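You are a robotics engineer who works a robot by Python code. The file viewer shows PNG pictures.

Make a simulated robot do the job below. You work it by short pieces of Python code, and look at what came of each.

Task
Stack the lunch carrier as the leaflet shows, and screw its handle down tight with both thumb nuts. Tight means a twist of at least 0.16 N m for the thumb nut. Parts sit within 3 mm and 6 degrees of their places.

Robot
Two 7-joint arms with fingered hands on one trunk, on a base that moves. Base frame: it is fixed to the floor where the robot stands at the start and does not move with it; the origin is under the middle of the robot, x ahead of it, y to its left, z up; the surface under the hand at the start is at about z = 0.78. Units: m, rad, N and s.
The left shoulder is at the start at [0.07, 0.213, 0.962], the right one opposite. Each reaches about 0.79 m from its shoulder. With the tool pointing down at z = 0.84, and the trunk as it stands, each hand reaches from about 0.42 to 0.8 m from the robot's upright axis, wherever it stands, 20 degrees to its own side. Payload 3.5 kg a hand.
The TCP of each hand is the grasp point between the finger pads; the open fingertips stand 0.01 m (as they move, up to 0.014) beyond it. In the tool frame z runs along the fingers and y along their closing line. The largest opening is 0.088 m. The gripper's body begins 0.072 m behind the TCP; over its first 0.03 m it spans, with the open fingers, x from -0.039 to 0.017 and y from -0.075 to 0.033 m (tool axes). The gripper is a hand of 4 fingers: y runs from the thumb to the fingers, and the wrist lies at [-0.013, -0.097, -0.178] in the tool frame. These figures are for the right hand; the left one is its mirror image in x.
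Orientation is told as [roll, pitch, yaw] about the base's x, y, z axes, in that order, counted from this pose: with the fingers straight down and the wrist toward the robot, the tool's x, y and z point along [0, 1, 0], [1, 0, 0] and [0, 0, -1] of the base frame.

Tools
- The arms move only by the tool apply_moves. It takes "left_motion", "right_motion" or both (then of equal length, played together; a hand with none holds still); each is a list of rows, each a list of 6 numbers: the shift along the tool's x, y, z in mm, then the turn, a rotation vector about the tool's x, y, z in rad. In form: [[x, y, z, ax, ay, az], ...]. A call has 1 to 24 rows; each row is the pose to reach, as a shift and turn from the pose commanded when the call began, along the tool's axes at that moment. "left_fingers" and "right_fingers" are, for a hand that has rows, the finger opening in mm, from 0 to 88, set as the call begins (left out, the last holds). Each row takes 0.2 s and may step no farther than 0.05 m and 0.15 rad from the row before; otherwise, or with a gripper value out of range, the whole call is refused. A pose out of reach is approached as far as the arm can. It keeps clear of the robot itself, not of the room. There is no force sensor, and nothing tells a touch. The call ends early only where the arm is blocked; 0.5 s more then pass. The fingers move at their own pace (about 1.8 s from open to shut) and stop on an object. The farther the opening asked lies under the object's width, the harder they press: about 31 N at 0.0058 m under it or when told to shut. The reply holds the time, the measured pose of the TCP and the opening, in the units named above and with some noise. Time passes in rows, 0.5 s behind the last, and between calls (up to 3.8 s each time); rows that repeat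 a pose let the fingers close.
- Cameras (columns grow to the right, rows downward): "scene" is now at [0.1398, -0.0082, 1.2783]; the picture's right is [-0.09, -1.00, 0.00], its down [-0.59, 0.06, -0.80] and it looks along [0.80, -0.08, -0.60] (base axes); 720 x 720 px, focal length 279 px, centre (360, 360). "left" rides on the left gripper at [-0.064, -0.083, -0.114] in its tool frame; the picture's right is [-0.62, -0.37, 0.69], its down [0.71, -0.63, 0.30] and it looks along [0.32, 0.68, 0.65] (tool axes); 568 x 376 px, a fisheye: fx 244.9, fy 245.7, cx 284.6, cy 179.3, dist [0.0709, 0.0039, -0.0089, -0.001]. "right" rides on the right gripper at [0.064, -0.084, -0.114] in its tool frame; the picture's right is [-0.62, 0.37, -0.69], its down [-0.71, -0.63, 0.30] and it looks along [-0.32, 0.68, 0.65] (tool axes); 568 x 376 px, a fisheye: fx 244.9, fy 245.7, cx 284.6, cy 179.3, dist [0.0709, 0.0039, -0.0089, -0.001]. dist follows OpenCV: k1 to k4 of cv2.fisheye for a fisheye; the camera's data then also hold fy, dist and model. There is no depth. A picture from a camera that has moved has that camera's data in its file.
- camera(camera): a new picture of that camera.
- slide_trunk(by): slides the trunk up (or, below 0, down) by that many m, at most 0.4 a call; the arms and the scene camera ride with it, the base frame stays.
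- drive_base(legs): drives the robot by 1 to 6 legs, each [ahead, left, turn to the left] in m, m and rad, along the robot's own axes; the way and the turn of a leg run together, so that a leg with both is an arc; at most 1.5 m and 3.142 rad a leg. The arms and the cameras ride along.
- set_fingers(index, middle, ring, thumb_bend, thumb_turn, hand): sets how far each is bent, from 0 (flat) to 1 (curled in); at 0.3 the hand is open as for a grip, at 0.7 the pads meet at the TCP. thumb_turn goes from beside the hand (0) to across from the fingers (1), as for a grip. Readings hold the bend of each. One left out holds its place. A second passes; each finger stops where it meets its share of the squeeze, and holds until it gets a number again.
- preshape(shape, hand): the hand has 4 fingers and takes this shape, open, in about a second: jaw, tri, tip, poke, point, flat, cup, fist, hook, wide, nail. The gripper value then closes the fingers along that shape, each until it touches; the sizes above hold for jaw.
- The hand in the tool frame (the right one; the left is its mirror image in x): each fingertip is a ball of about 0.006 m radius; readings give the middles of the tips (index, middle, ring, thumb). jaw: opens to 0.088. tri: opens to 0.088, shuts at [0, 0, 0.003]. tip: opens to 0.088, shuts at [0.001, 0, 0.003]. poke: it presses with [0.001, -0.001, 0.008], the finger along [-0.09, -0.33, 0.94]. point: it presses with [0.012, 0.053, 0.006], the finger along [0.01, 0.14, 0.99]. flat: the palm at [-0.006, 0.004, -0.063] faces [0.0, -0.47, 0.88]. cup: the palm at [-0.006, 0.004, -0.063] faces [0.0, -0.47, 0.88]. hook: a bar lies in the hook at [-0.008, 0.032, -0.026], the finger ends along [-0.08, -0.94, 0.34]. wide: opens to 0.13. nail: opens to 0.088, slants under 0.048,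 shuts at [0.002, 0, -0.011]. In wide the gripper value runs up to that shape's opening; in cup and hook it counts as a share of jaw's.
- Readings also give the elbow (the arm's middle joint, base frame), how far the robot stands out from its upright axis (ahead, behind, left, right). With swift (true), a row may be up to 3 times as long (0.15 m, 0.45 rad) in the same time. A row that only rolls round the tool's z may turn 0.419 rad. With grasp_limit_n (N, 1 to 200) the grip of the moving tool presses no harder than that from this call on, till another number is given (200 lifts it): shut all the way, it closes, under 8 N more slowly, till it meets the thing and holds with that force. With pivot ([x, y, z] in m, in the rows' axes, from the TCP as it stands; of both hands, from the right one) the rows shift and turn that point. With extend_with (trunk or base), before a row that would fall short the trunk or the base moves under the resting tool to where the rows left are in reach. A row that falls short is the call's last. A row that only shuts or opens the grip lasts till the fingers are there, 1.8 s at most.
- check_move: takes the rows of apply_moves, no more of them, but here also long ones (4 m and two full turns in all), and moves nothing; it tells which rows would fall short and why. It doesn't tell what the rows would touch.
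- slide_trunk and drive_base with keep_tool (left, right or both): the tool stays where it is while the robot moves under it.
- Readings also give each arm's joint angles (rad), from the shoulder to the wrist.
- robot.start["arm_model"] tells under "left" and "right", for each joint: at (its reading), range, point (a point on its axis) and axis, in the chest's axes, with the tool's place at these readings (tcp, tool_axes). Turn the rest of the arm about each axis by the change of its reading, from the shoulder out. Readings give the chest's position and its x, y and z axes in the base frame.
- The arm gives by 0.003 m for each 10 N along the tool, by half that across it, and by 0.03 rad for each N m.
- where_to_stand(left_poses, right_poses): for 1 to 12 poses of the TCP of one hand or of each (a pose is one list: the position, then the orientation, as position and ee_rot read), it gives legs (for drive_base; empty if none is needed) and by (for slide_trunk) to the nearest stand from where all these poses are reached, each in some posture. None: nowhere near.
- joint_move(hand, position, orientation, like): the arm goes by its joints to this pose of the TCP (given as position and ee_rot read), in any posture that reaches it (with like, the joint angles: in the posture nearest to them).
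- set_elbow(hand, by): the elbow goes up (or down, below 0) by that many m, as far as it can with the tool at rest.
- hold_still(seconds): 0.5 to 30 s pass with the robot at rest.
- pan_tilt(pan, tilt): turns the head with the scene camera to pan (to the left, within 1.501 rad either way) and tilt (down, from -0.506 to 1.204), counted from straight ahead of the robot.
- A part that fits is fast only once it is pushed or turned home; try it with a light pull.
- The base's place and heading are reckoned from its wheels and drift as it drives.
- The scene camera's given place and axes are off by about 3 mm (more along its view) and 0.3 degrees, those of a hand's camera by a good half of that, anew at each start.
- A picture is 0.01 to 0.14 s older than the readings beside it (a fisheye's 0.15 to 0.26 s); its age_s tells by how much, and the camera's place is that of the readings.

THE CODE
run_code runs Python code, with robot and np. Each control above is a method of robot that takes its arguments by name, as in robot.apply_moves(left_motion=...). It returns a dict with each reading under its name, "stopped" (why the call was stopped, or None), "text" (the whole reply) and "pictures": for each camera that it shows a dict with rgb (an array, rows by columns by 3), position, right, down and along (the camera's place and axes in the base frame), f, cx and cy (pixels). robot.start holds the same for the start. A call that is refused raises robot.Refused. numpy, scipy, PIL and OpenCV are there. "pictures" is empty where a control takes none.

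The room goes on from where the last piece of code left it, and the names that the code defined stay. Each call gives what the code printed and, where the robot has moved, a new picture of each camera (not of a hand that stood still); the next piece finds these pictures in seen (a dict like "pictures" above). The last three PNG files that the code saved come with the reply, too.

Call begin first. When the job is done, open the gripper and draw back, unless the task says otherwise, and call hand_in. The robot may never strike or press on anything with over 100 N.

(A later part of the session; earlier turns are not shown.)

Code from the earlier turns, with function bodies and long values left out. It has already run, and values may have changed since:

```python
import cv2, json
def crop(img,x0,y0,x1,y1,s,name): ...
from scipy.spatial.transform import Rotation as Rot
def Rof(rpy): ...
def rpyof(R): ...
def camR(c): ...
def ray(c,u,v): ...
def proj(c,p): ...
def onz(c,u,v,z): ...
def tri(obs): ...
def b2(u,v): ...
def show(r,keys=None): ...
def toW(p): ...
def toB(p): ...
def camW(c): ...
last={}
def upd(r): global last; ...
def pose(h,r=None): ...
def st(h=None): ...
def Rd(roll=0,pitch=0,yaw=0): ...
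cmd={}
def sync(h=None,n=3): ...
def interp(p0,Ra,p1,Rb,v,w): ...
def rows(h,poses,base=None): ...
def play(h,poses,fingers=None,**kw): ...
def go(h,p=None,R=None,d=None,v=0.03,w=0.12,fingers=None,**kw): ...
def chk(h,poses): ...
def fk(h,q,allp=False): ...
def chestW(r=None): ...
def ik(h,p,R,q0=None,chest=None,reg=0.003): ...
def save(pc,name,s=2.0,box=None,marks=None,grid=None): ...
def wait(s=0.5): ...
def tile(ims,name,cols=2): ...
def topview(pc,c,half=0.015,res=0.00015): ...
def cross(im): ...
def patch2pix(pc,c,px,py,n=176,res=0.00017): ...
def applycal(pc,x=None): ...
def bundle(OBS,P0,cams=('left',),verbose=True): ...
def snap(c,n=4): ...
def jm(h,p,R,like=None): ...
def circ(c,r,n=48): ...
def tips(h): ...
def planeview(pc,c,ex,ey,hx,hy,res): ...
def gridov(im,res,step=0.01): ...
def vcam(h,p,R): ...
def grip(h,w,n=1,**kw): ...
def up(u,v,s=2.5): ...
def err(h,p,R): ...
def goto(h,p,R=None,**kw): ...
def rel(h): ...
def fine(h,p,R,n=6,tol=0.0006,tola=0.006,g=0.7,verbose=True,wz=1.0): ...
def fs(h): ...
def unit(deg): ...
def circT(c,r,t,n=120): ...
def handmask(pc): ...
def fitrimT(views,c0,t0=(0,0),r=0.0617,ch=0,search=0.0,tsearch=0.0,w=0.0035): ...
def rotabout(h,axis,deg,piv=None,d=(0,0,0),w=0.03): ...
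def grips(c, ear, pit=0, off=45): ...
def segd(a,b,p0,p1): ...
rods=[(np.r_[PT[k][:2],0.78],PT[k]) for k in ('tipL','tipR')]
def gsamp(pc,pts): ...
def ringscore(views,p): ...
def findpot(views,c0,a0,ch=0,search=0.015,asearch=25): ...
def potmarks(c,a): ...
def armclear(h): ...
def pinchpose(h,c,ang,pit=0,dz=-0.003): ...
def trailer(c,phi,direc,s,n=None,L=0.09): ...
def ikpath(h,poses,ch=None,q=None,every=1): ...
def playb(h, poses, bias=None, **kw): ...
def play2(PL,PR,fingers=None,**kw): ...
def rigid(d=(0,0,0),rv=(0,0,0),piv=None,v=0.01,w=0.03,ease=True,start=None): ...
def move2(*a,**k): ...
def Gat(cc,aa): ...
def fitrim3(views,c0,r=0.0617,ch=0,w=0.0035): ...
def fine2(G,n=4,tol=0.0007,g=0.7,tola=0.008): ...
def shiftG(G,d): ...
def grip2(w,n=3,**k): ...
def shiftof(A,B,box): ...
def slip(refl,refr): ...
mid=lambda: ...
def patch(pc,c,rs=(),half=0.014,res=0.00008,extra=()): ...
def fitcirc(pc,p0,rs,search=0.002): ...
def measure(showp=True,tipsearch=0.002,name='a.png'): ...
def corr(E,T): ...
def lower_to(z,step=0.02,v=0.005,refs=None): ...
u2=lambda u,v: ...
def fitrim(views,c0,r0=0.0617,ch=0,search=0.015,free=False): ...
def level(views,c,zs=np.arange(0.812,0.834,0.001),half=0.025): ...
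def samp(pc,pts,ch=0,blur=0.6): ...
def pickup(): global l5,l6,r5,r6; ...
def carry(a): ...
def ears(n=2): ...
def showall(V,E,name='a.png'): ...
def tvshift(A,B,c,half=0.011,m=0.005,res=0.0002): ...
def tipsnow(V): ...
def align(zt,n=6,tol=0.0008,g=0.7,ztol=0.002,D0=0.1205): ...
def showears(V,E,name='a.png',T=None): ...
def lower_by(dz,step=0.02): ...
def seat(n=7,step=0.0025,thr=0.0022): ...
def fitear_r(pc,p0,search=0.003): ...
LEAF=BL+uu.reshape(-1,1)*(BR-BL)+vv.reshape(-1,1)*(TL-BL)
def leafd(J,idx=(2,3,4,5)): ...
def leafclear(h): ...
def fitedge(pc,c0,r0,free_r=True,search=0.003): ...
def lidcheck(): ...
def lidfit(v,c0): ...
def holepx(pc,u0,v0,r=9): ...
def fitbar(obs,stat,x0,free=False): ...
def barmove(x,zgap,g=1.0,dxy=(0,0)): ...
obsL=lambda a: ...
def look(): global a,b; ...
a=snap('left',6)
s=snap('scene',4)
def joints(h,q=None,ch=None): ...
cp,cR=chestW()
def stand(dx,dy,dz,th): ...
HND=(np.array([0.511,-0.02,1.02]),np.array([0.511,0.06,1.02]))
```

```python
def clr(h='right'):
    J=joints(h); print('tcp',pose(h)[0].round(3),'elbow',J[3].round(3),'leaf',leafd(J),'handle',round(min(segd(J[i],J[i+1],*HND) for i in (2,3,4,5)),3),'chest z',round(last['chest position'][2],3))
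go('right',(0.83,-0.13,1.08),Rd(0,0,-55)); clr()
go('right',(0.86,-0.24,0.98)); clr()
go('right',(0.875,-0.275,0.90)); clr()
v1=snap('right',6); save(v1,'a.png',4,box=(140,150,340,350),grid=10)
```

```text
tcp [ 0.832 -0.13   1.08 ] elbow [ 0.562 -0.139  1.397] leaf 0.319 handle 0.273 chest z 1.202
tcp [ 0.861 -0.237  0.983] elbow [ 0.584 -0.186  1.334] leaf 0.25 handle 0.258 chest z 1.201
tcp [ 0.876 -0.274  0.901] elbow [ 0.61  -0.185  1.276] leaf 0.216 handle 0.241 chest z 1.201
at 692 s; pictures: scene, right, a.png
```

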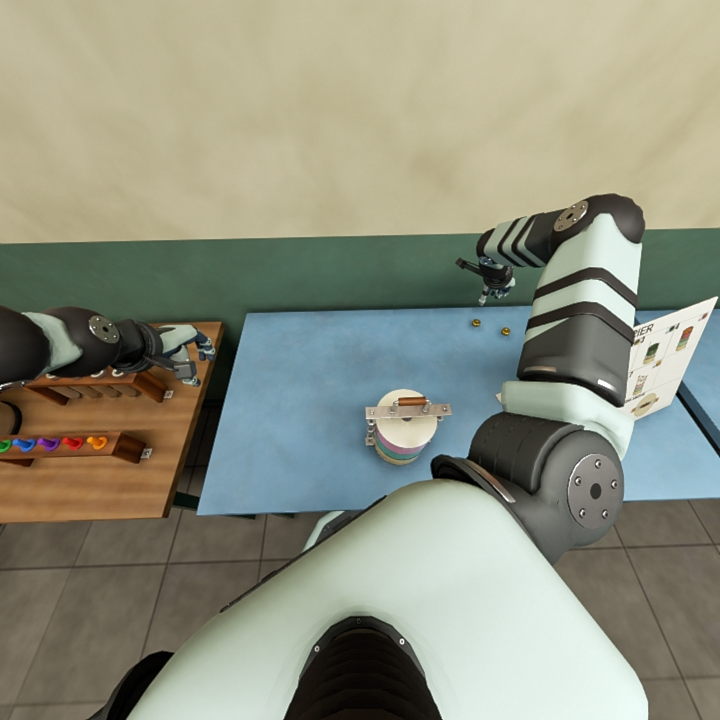

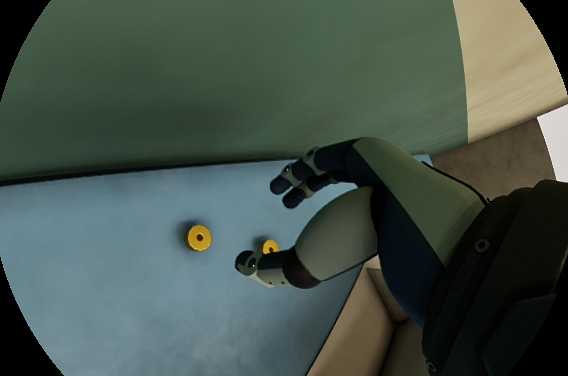

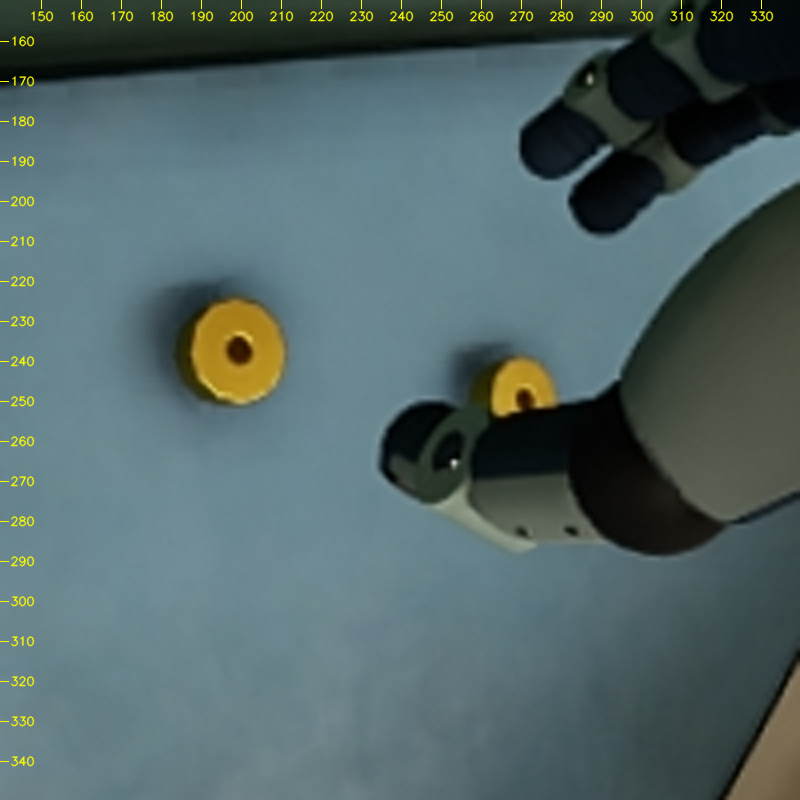

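```python
n1=onz(v1,199.3,237.4,0.794); print(n1)
go('right',(n1[0],n1[1],0.83),v=0.02); clr()
v2=snap('right',6); save(v2,'a.png',8,box=(190,170,310,290),grid=10)
```

```text
[ 0.8781 -0.2738  0.794 ]
tcp [ 0.88  -0.27   0.831] elbow [ 0.628 -0.164  1.224] leaf 0.19 handle 0.219 chest z 1.201
at 693 s; pictures: scene, right, a.png
```

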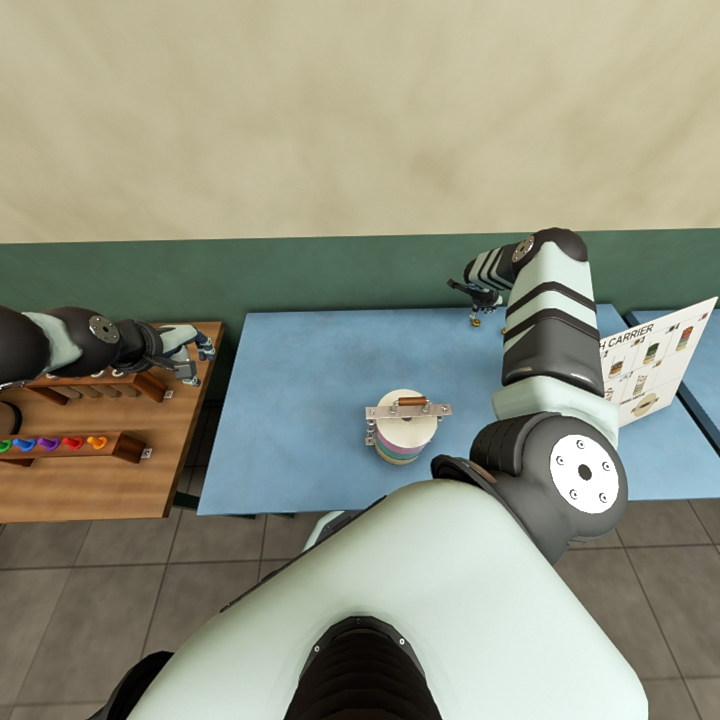

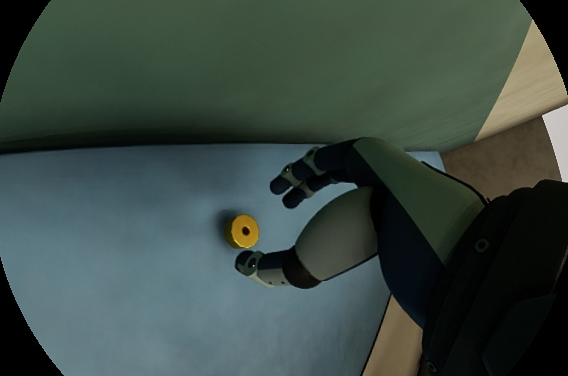

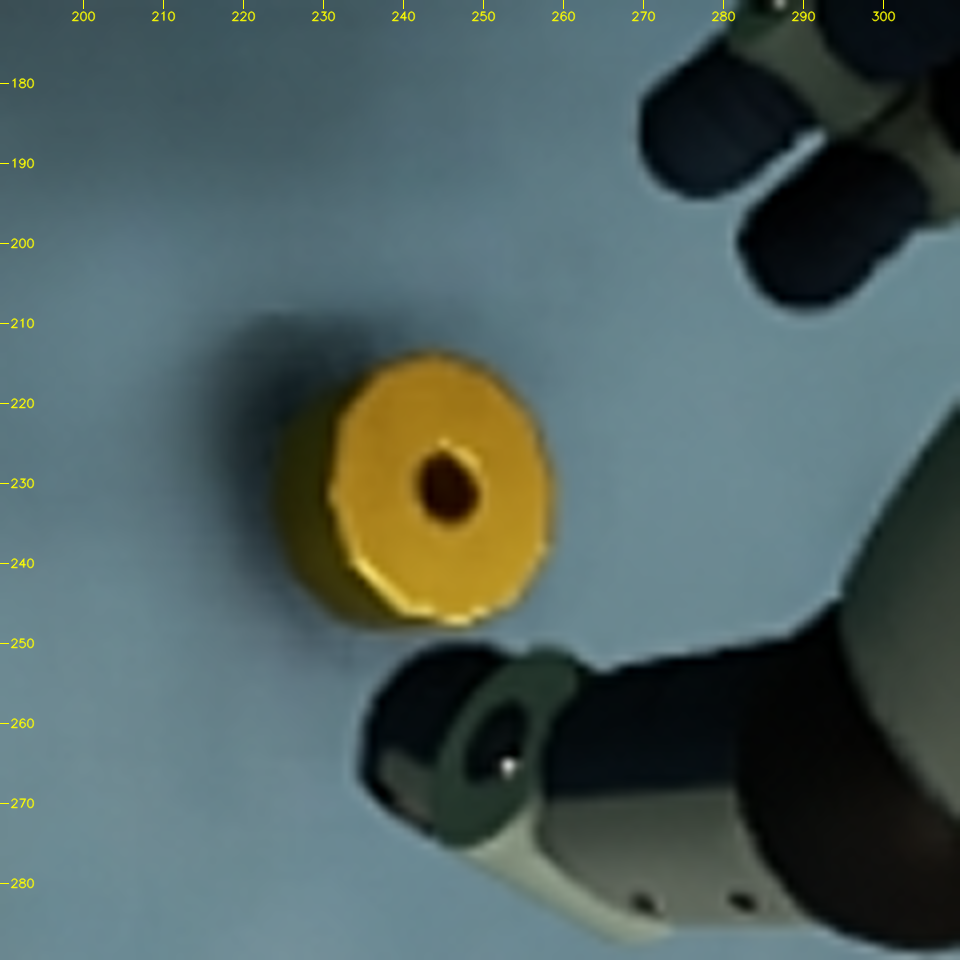

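```python
print(tri([(v1,199.3,237.4),(v2,245.2,230.6)]))
for z in (0.793,0.795,0.797):
    c=onz(v2,245.2,230.6,z); e,f=fitedge(v2,c,0.013,True,0.001); print(z,c,e,f)
c=onz(v2,245.2,230.6,0.795); e,f=fitedge(v2,c,0.013,True,0.001)
ims=[save(v2,None,10,box=(215,200,275,260),marks=[circ([e[0],e[1],0.795],e[2],24),circ([e[0],e[1],0.795-hh],e[2],24)]) for hh in (0.012,0.014)]
tile(ims,'a.png')
```

```text
(array([ 0.878 , -0.2675,  0.8068]), [[0.0, 0.2], [-0.0, -0.3]])
0.793 [ 0.8773 -0.2777  0.793 ] [ 0.8771 -0.2776  0.0127] -18.893959045410156
0.795 [ 0.8774 -0.2762  0.795 ] [ 0.8772 -0.2762  0.0125] -18.893808364868164
0.797 [ 0.8774 -0.2748  0.797 ] [ 0.8773 -0.2747  0.0124] -18.89379119873047
at 693 s; pictures: a.png
```

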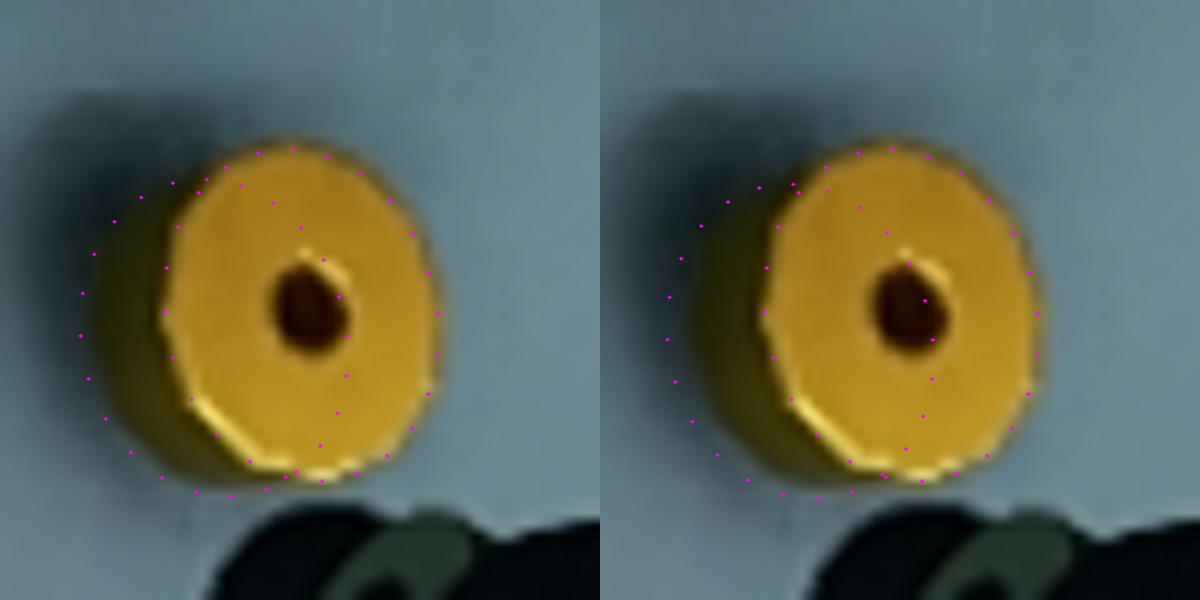

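```python
go('right',(0.79,-0.23,0.83),v=0.02); wait(0.5); clr()
v3=snap('right',6)
go('right',(0.89,-0.19,0.83),Rd(0,0,-70),v=0.02); wait(0.5); clr()
v4=snap('right',6)
ims=[]
for v in (v3,v4):
    u=proj(v,np.array([0.878,-0.274,0.79])).ravel(); ims.append(save(v,None,10,box=(u[0]-30,u[1]-30,u[0]+30,u[1]+30),grid=10))
tile(ims,'a.png')
```

```text
tcp [ 0.791 -0.229  0.831] elbow [ 0.609 -0.195  1.26 ] leaf 0.18 handle 0.239 chest z 1.204
tcp [ 0.891 -0.188  0.83 ] elbow [ 0.647 -0.089  1.197] leaf 0.244 handle 0.194 chest z 1.204
at 698 s; pictures: scene, right, a.png
```

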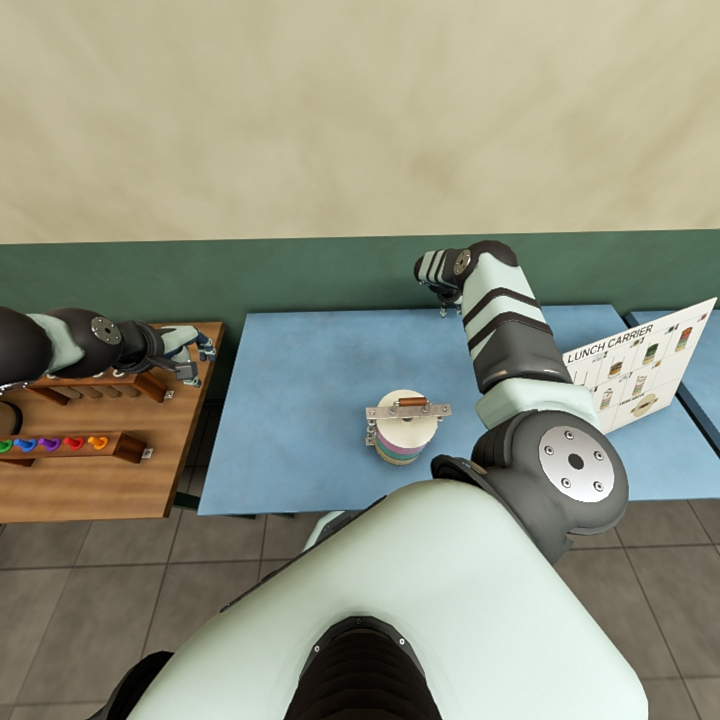

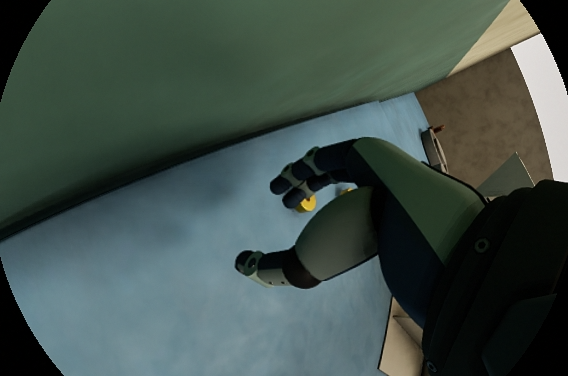

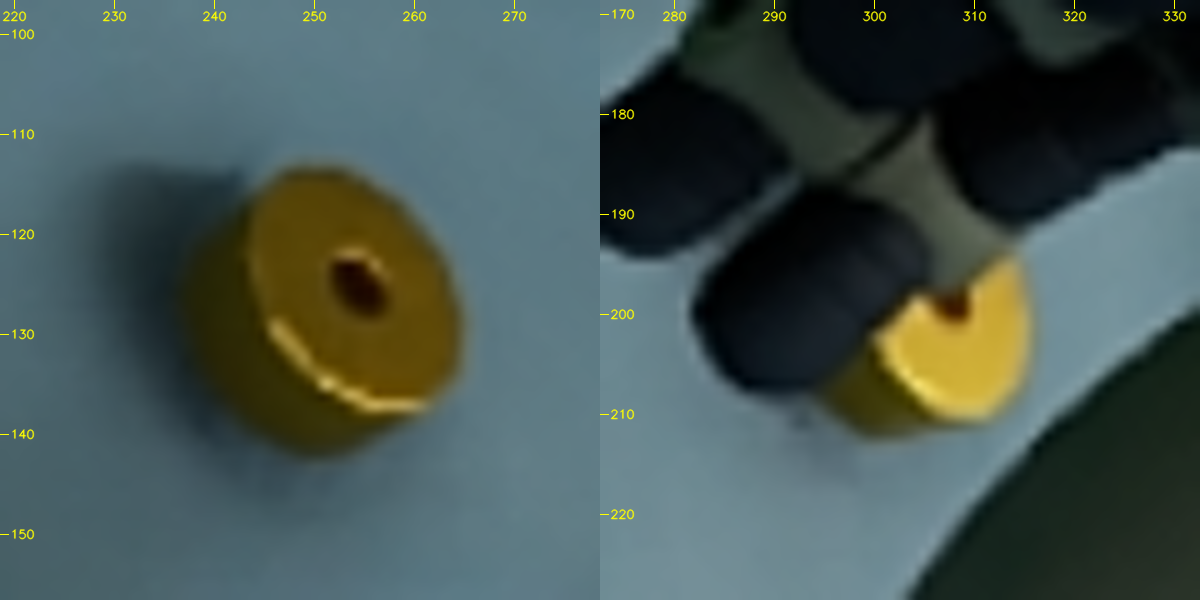

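```python
P,res=tri([(v1,199.3,237.4),(v2,245.2,230.6),(v3,254.3,125.2),(v4,307.3,197.8)]); print(P,res)
c=onz(v3,254.3,125.2,P[2]); e,f=fitedge(v3,c,0.013,True,0.001); print(e)
u=proj(v3,c).ravel()
ims=[save(v3,None,10,box=(u[0]-30,u[1]-30,u[0]+30,u[1]+30),marks=[circ([e[0],e[1],P[2]],e[2],24),circ([e[0],e[1],P[2]-hh],e[2],24)]) for hh in (0.010,0.012)]
tile(ims,'a.png')
for v in (v1,v2,v3,v4): print(v['position'].round(4))
```

```text
[ 0.8779 -0.2744  0.7955] [[1.3, -0.1], [-1.7, -0.1], [-0.5, -0.2], [0.5, 0.3]]
[ 0.8775 -0.2747  0.0129]
[ 0.8794 -0.166   1.015 ]
[ 0.8829 -0.1653  0.9446]
[ 0.7952 -0.1219  0.9445]
[ 0.9225 -0.0863  0.9428]
at 698 s; pictures: a.png
```

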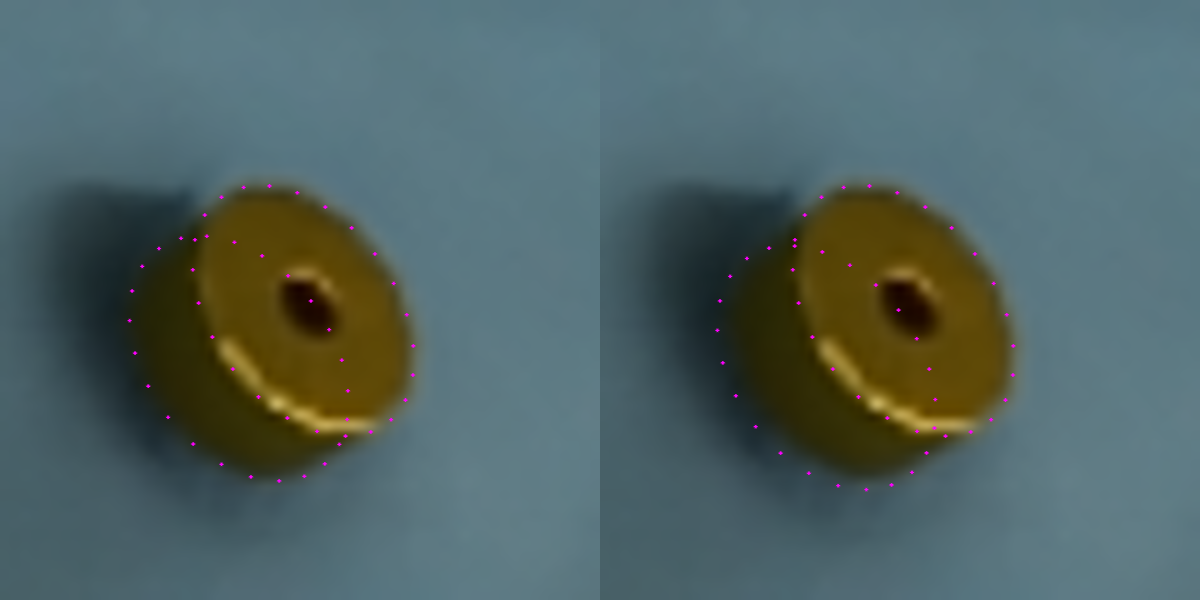

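```python
NA=np.array([0.8778,-0.2745,0.7955]); Rn=Rd(0,0,-55)
go('right',NA+[0,0,0.03],Rn,fingers=42,v=0.02); 
go('right',NA+[0,0,0.012],v=0.01); fine('right',NA+[0,0,0.012],Rn)
def nutin(h,v,ztool,u0=None,r=0.0129):
    # fit nut top face in the tool frame at given tool z
    p,R=pose(h); c0=p+R@np.array([0,0,ztool])
    e,f=fitedge(v,c0,r,False,0.004); c=np.r_[e[:2],c0[2]]
    return c,((R.T@(c-p))*1000).round(1)
v=snap('right',6); c,t=nutin('right',v,0.012); print(c,t)
save(v,'a.png',8,box=(220,170,340,290),grid=10,marks=[circ(c,0.0129,24)])
```

```text
fine right 1 err mm [-0.42 -0.21 -0.2 ] deg [-0.02  0.13  0.06] bias mm [-1.1 -1.1 -0.4]
[ 0.878  -0.2757  0.7957] [-1.  1. 12.]
at 700 s; pictures: scene, right, a.png
```

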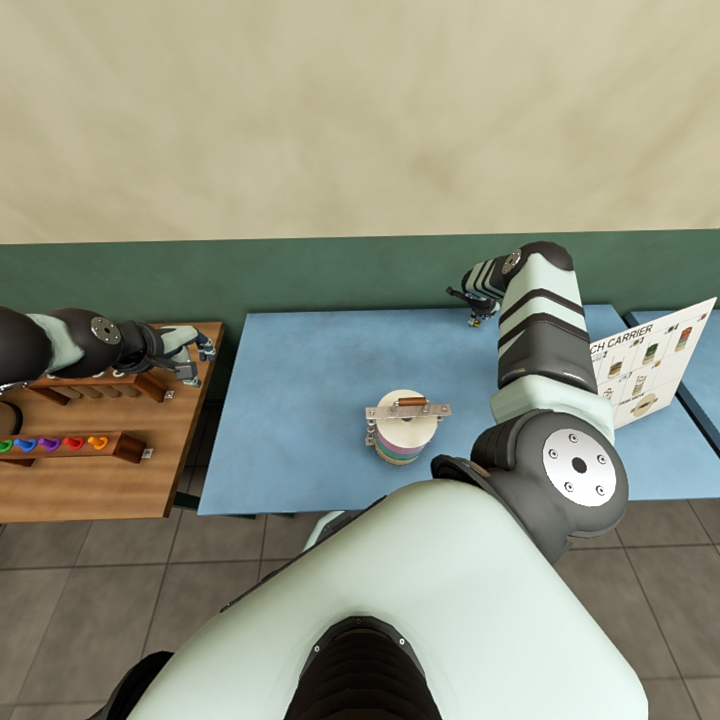

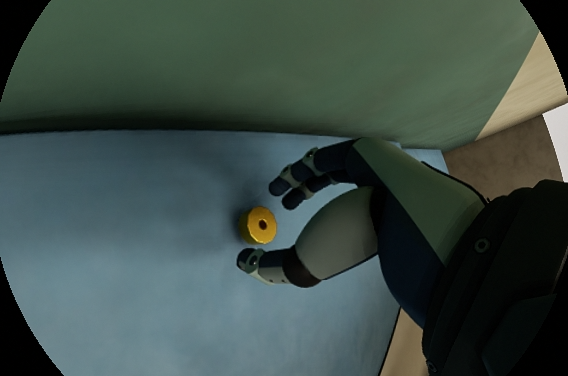

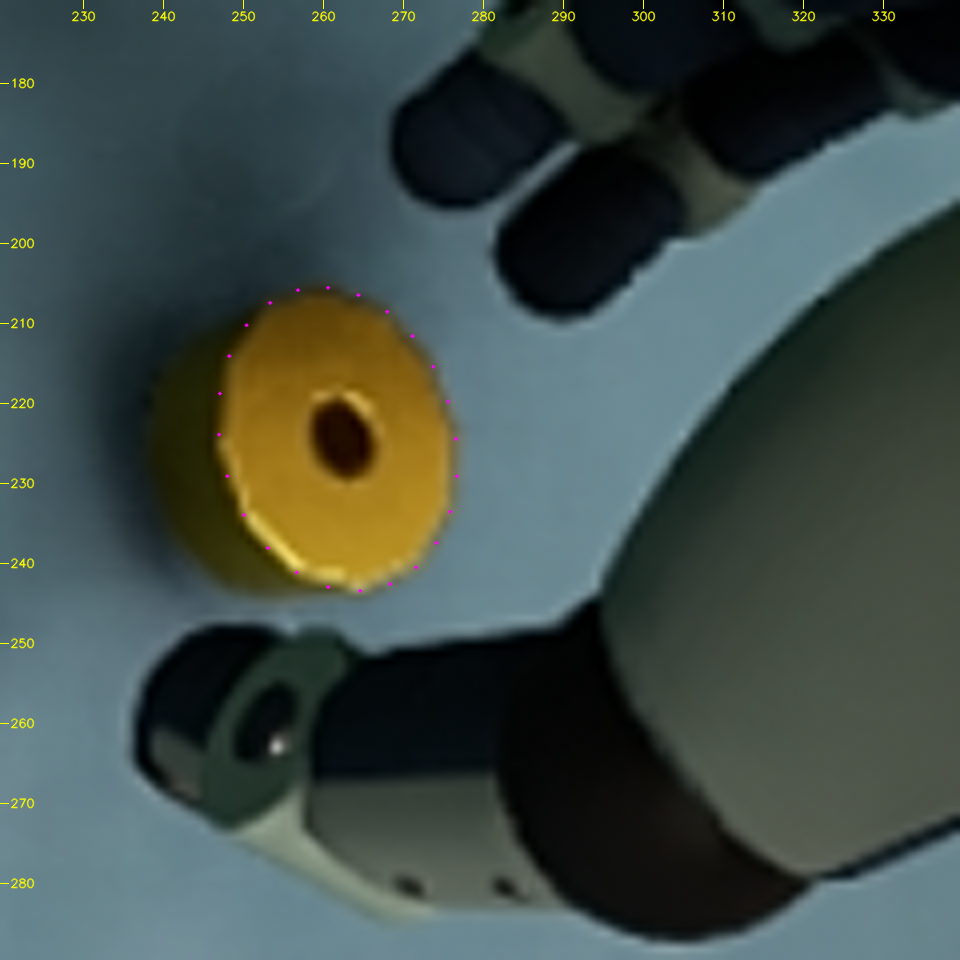

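```python
def nutpx(v,box):
    x0,y0,x1,y1=box; w=v['rgb'][y0:y1,x0:x1].astype(float)
    # dark reddish hole
    m=((w[...,0]<75)&(w[...,0]>w[...,1]*1.6)&(w[...,0]>15)).astype(np.uint8)
    n,lab,stt,cen=cv2.connectedComponentsWithStats(m)
    if n<2: return None
    k=1+np.argmax(stt[1:,4]); return (cen[k]+[x0,y0]).round(2),stt[k,4]
go('right',d=(0,-0.0007,-0.0105),v=0.005)
for i in range(7):
    v=snap('right',2); print(cmd['right'][0].round(4),rel('right')[0],nutpx(v,(250,195,310,245)))
    if rel('right')[0][2]>3.2: break
    go('right',d=(0,0,-0.002))
save(v,'a.png',8,box=(220,170,340,290),grid=10)
```

```text
[ 0.8767 -0.2763  0.7966] [ 2.2  1.4 -1.6] (array([270.38, 221.8 ]), np.int32(56))
[ 0.8767 -0.2763  0.7946] [ 1.2  1.9 -0.4] (array([271.36, 221.49]), np.int32(61))
[ 0.8767 -0.2763  0.7926] [1.8 0.8 0.8] (array([273.66, 220.67]), np.int32(61))
[ 0.8767 -0.2763  0.7906] [2.3 1.6 0.2] (array([275.58, 221.13]), np.int32(60))
[ 0.8767 -0.2763  0.7886] [2.4 1.8 1.3] (array([276.97, 220.42]), np.int32(59))
[ 0.8767 -0.2763  0.7866] [2.5 1.9 3.2] (array([277.97, 219.42]), np.int32(59))
[ 0.8767 -0.2763  0.7846] [2.8 1.8 5.7] (array([277.52, 219.83]), np.int32(63))
at 704 s; pictures: scene, right, a.png
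```

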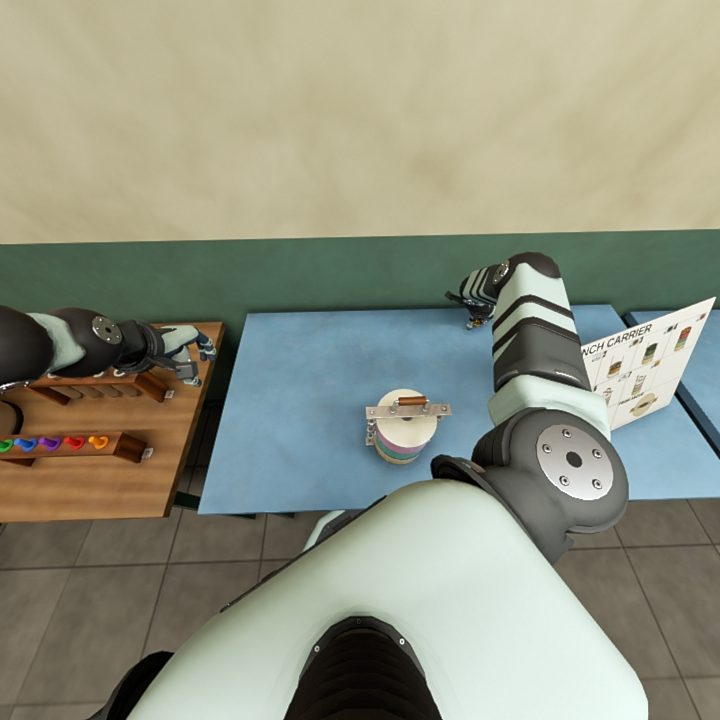

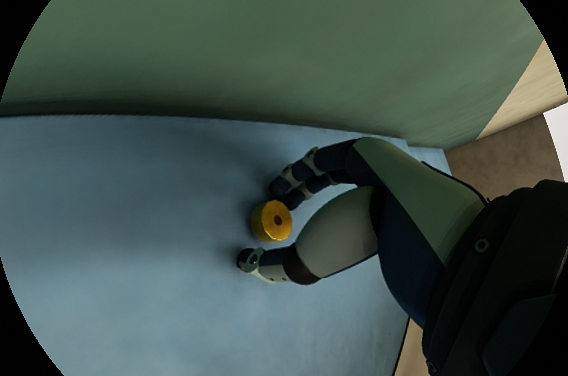

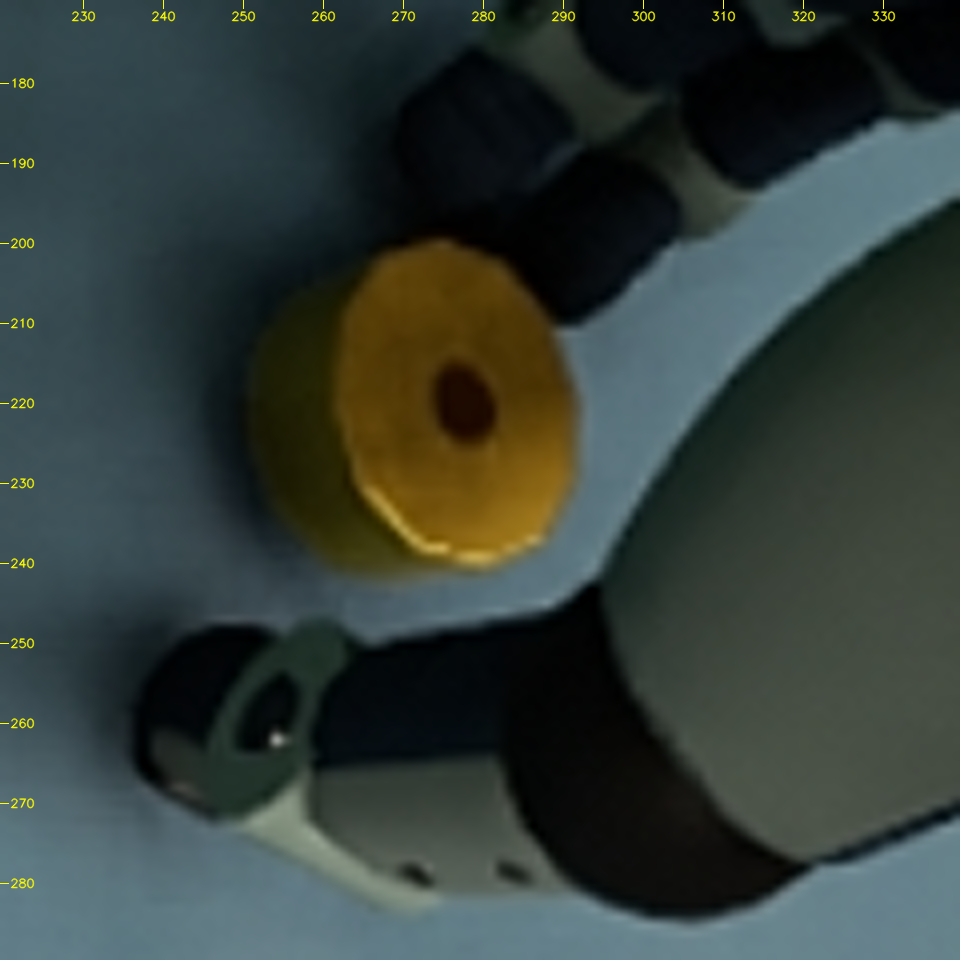

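```python
go('right',d=(0,0,0.0075),v=0.004); wait(0.5)
v0=snap('right',3); print(pose('right')[0],nutpx(v0,(250,195,310,245)))
grip('right',0,5,grasp_limit_n=12); fs('right')
v1=snap('right',3); print(nutpx(v1,(250,195,310,245)))
go('right',d=(0,0,0.024),v=0.008); fs('right')
v2=snap('right',3); print(nutpx(v2,(250,195,310,245)))
tile([save(v,None,5,box=(230,175,320,275),grid=10) for v in (v0,v1,v2)],'a.png',3)
```

```text
[ 0.8785 -0.2748  0.7917] (array([275.4 , 219.29]), np.int32(63))
w 0.0186 [0.63, 0.63, 1.0, 0.6, 1.0] [[7.9, 12.9, 4.3], [-7.2, 14.2, 3.3], [-20.4, -5.7, -53.9], [0.3, -18.0, 2.4]] z [ 0.8784 -0.2747  0.7917] (array([ 1.7,  1.6, -0.4]), array([ 0.05, -0.17, -0.  ]))
(array([274.14, 223.7 ]), np.int32(64))
w 0.0177 [0.63, 0.63, 1.0, 0.6, 1.0] [[6.5, 13.4, 5.0], [-8.0, 13.5, 3.2], [-20.9, -3.7, -54.5], [0.3, -18.0, 2.4]] z [ 0.8779 -0.2746  0.8162] (array([1.2, 1.7, 0.1]), array([ 0.05, -0.17, -0.  ]))
(array([274.09, 223.66]), np.int32(64))
at 709 s; pictures: scene, right, a.png
```

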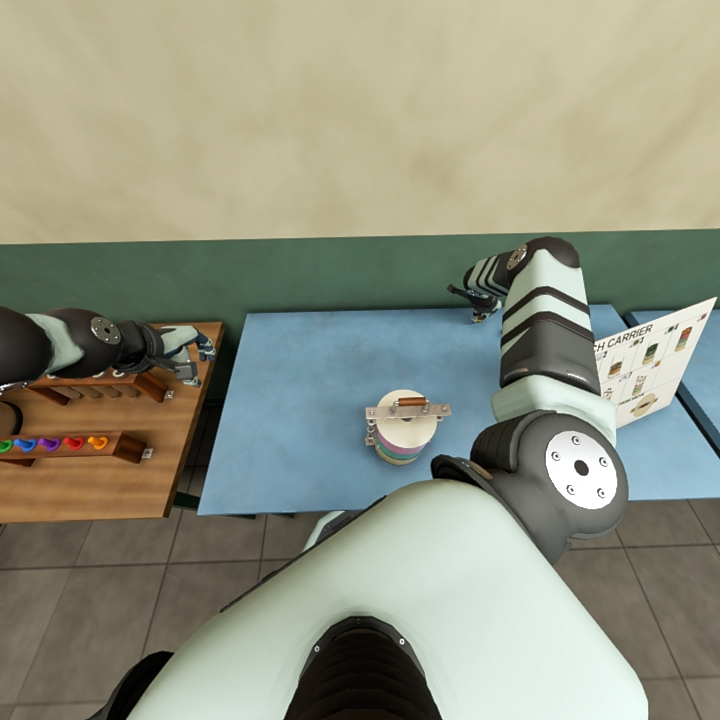

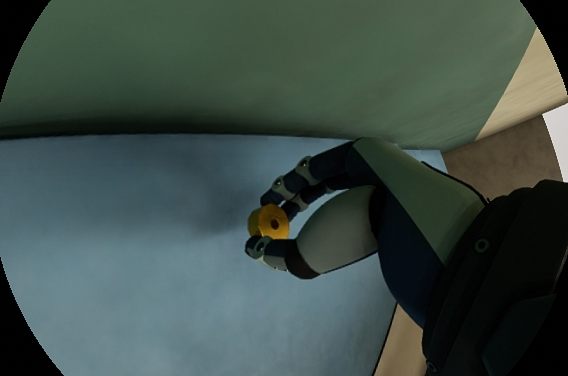

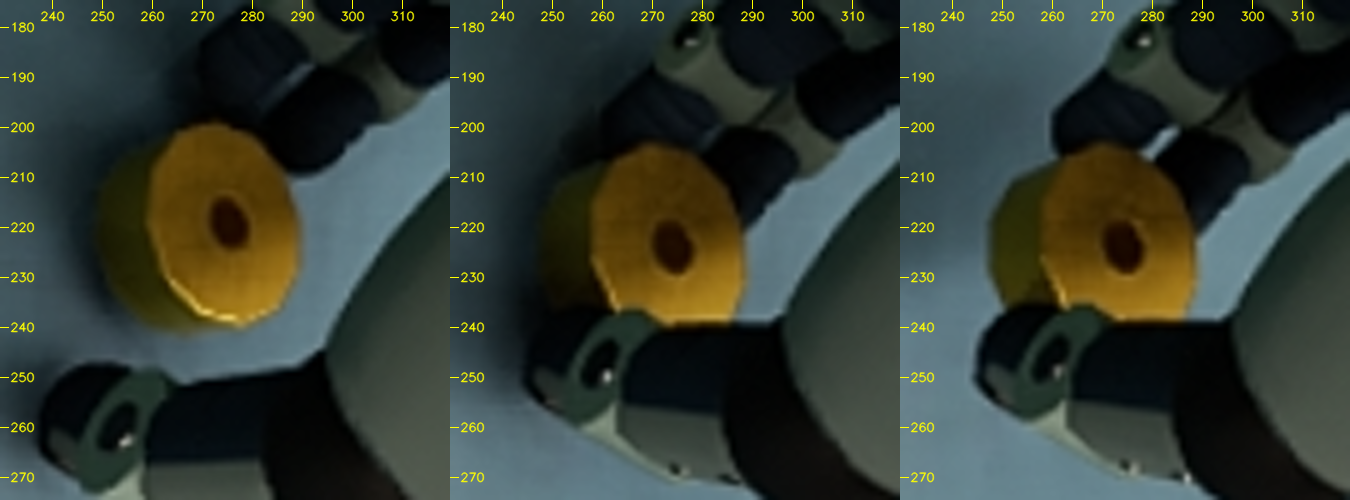

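```python
go('right',(0.86,-0.20,0.90),v=0.025); clr()
go('right',(0.80,0.0,0.92),Rd(0,0,-10),v=0.025); clr()
go('right',(0.75,0.19,0.90),Rd(0,0,25),v=0.025); clr()
print(joints('right').round(3)[3:])
v=snap('right',2); print(nutpx(v,(250,195,310,245)))
```

```text
tcp [ 0.861 -0.2    0.9  ] elbow [ 0.619 -0.155  1.289] leaf 0.248 handle 0.242 chest z 1.204
tcp [0.8   0.002 0.922] elbow [ 0.609 -0.117  1.336] leaf 0.308 handle 0.207 chest z 1.202
tcp [0.75  0.192 0.9  ] elbow [ 0.618 -0.012  1.32 ] leaf 0.336 handle 0.182 chest z 1.201
[[ 0.618 -0.012  1.32 ]
 [ 0.649  0.129  1.149]
 [ 0.663  0.14   1.079]
 [ 0.694  0.154  1.035]]
(array([273.12, 222.68]), np.int32(56))
at 715 s; pictures: scene, right
```

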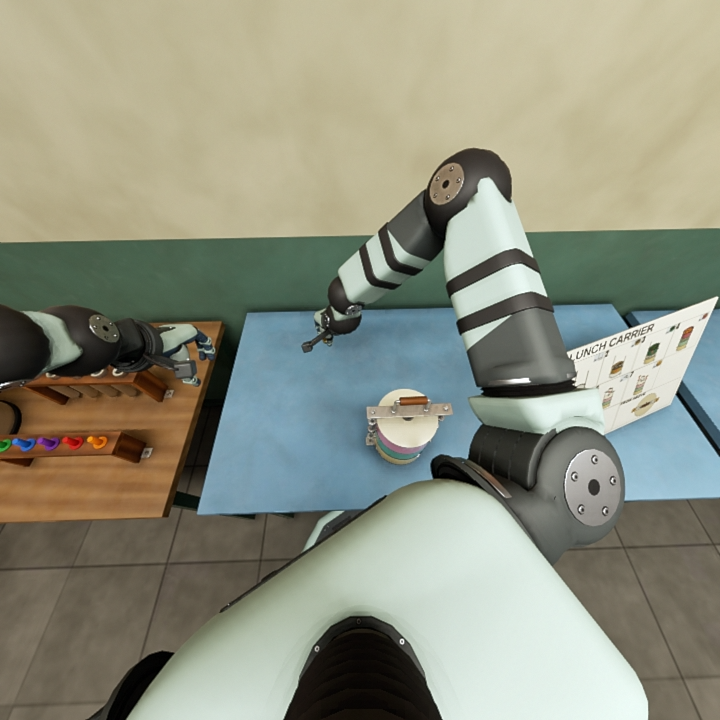

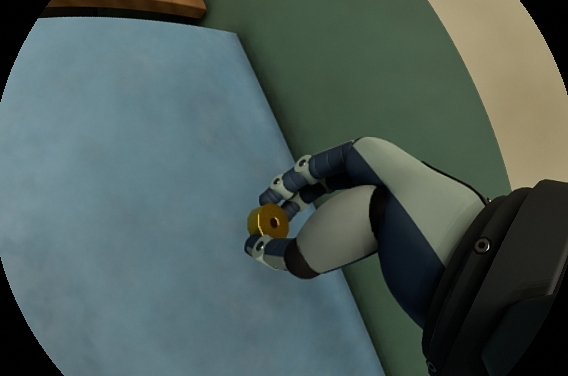

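```python
go('right',(0.73,0.21,0.84),v=0.02); clr()
go('right',(0.72,0.22,0.80),v=0.01); clr()
for i in range(7):
    go('right',d=(0,0,-0.002)); print(cmd['right'][0].round(4),pose('right')[0].round(4),rel('right')[0])
    if rel('right')[0][2]>2.2 and pose('right')[0][2]<0.7935: break
go('right',d=(0,0,0.001))
grip('right',42,4); v0=snap('right',2); print(nutpx(v0,(250,195,310,245)))
go('right',d=(0,0,0.04),v=0.01); v1=snap('right',4); print(nutpx(v1,(225,205,275,255)))
go('right',(0.78,0.1,0.92),Rd(0,0,0)); go('right',(0.85,-0.2,0.92),Rd(0,0,-60)); clr()
go('right',(0.84,-0.355,0.88),Rd(0,0,-62),v=0.02); clr()
v2=snap('right',4)
```

```text
tcp [0.731 0.212 0.84 ] elbow [0.626 0.026 1.274] leaf 0.336 handle 0.164 chest z 1.201
tcp [0.721 0.22  0.8  ] elbow [0.626 0.046 1.24 ] leaf 0.334 handle 0.157 chest z 1.201
[0.72  0.22  0.798] [0.7221 0.2214 0.7984] [2.1 1.4 0.4]
[0.72  0.22  0.796] [0.722  0.221  0.7958] [ 2.   1.  -0.2]
[0.72  0.22  0.794] [0.7214 0.2224 0.7944] [1.4 2.4 0.4]
[0.72  0.22  0.792] [0.7215 0.2212 0.7934] [1.5 1.2 1.4]
[0.72 0.22 0.79] [0.7216 0.2214 0.7929] [1.6 1.4 2.9]
(array([275.5 , 222.09]), np.int32(22))
(array([240.62, 233.48]), np.int32(21))
tcp [ 0.851 -0.197  0.918] elbow [ 0.614 -0.158  1.297] leaf 0.256 handle 0.243 chest z 1.2
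tcp [ 0.843 -0.354  0.879] elbow [ 0.592 -0.224  1.255] leaf 0.17 handle 0.24 chest z 1.2
at 733 s; pictures: scene, right
```

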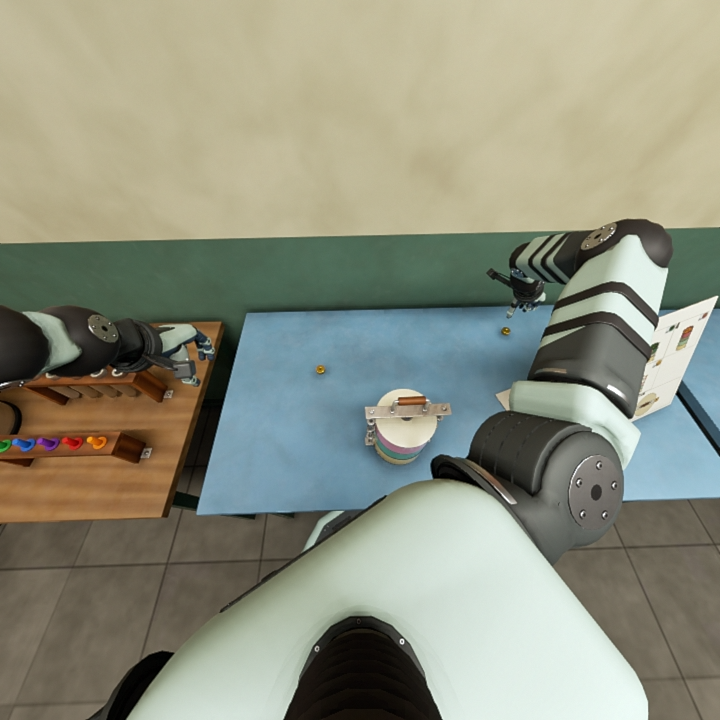

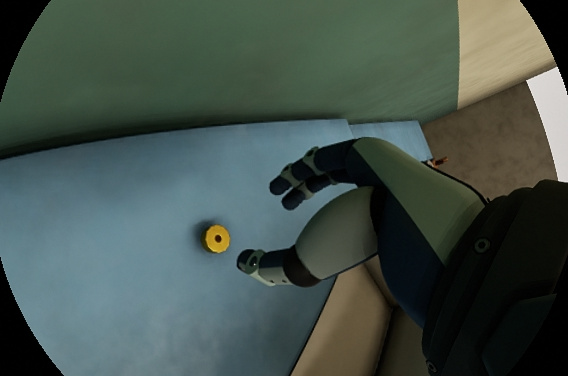

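```python
h_=nutpx(v2,(200,222,236,258)); print(h_)
NB=onz(v2,*h_[0],0.7945); print(NB)
Rn=Rd(0,0,-62)
go('right',NB+[-0.0015,-0.0015,0.035],v=0.015); clr()
go('right',d=(0,0,-0.022),v=0.01); clr(); wait(0.5)
v=snap('right',6); c,t=nutin('right',v,pose('right')[0][2]-0.7945); print(c,t)
tile([save(v2,None,10,box=(188,210,248,270),grid=10),save(v,None,10,box=(230,195,290,255),grid=10,marks=[circ(c,0.0129,24)])],'a.png')
```

```text
(array([217.86, 238.07]), np.int32(28))
[ 0.8407 -0.3615  0.7945]
tcp [ 0.843 -0.362  0.829] elbow [ 0.605 -0.213  1.218] leaf 0.144 handle 0.227 chest z 1.2
tcp [ 0.841 -0.361  0.807] elbow [ 0.61  -0.206  1.201] leaf 0.134 handle 0.219 chest z 1.2
[ 0.8405 -0.3596  0.7945] [-0.1 -1.7 12.4]
at 736 s; pictures: scene, right, a.png
```

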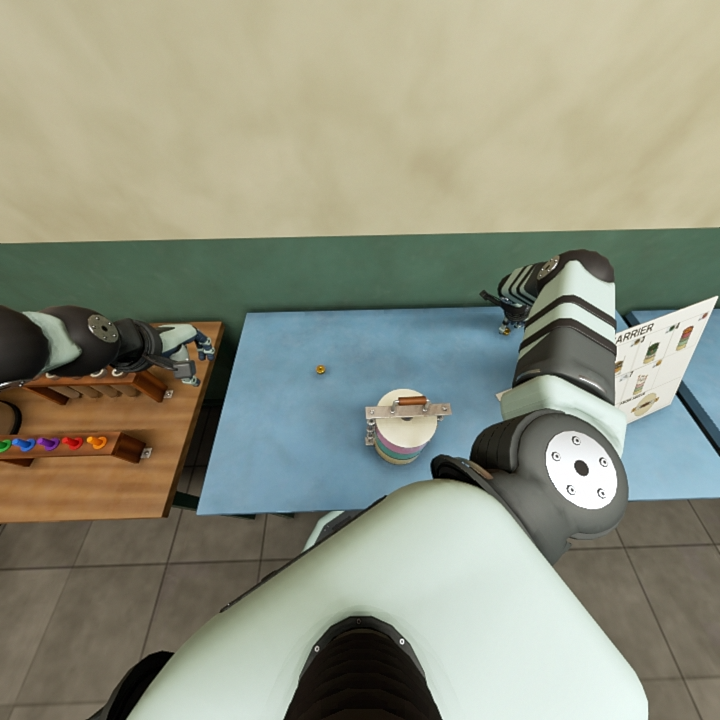

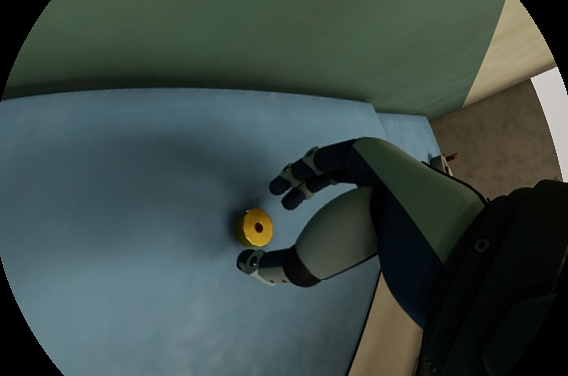

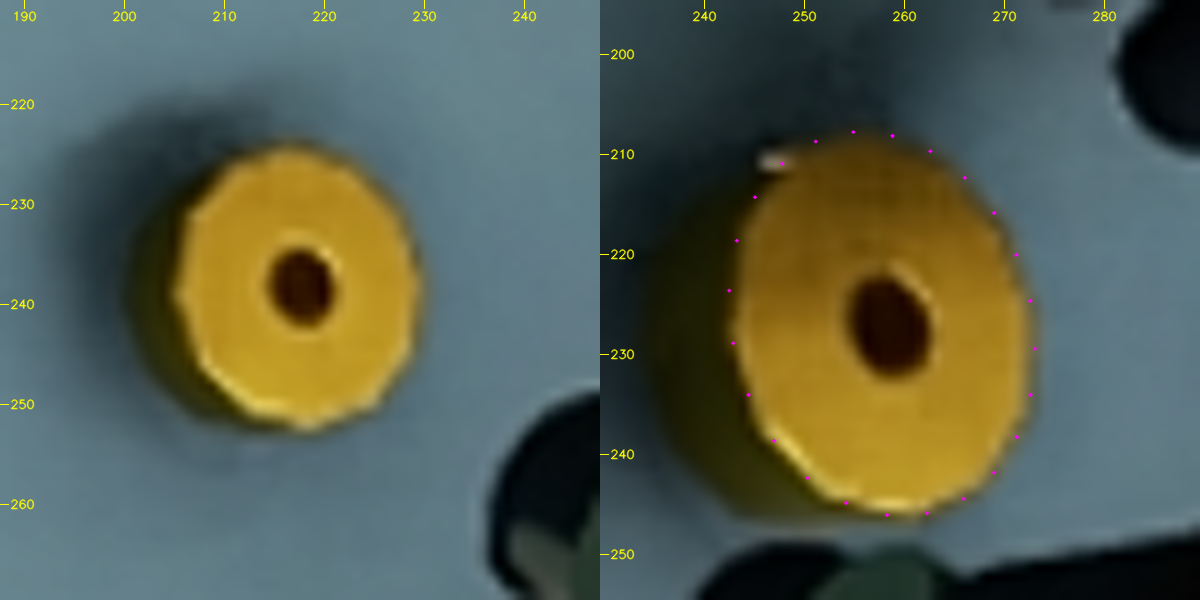

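```python
go('right',d=(0,0,0.7922-cmd['right'][0][2]),v=0.005); wait(0.5); clr()
v0=snap('right',3); print(pose('right')[0],nutpx(v0,(250,195,310,245)))
grip('right',0,5,grasp_limit_n=12); fs('right')
v1=snap('right',3); print(nutpx(v1,(250,195,310,245)))
go('right',d=(0,0,0.024),v=0.008); fs('right')
v2=snap('right',3); print(nutpx(v2,(250,195,310,245)))
tile([save(v,None,5,box=(230,175,320,275),grid=10) for v in (v0,v1,v2)],'a.png',3)
```

```text
tcp [ 0.842 -0.363  0.792] elbow [ 0.613 -0.201  1.186] leaf 0.128 handle 0.212 chest z 1.2
[ 0.8425 -0.3627  0.7915] (array([273.3 , 223.53]), np.int32(64))
w 0.0177 [0.62, 0.63, 0.99, 0.59, 1.0] [[8.3, 14.1, 3.9], [-7.2, 13.4, 3.0], [-21.2, -5.6, -51.6], [0.4, -17.1, 1.4]] z [ 0.8424 -0.3628  0.7916] (array([ 3.2,  0.2, -0.6]), array([0.15, 0.08, 0.12]))
(array([274.21, 221.7 ]), np.int32(63))
w 0.0178 [0.62, 0.63, 1.0, 0.59, 1.0] [[7.2, 14.0, 4.4], [-7.2, 13.4, 3.0], [-20.9, -4.4, -55.1], [0.4, -17.1, 1.4]] z [ 0.8406 -0.3637  0.8155] (array([ 1.4, -0.7, -0.7]), array([0.15, 0.08, 0.12]))
(array([273.87, 221.53]), np.int32(38))
at 741 s; pictures: scene, right, a.png
```

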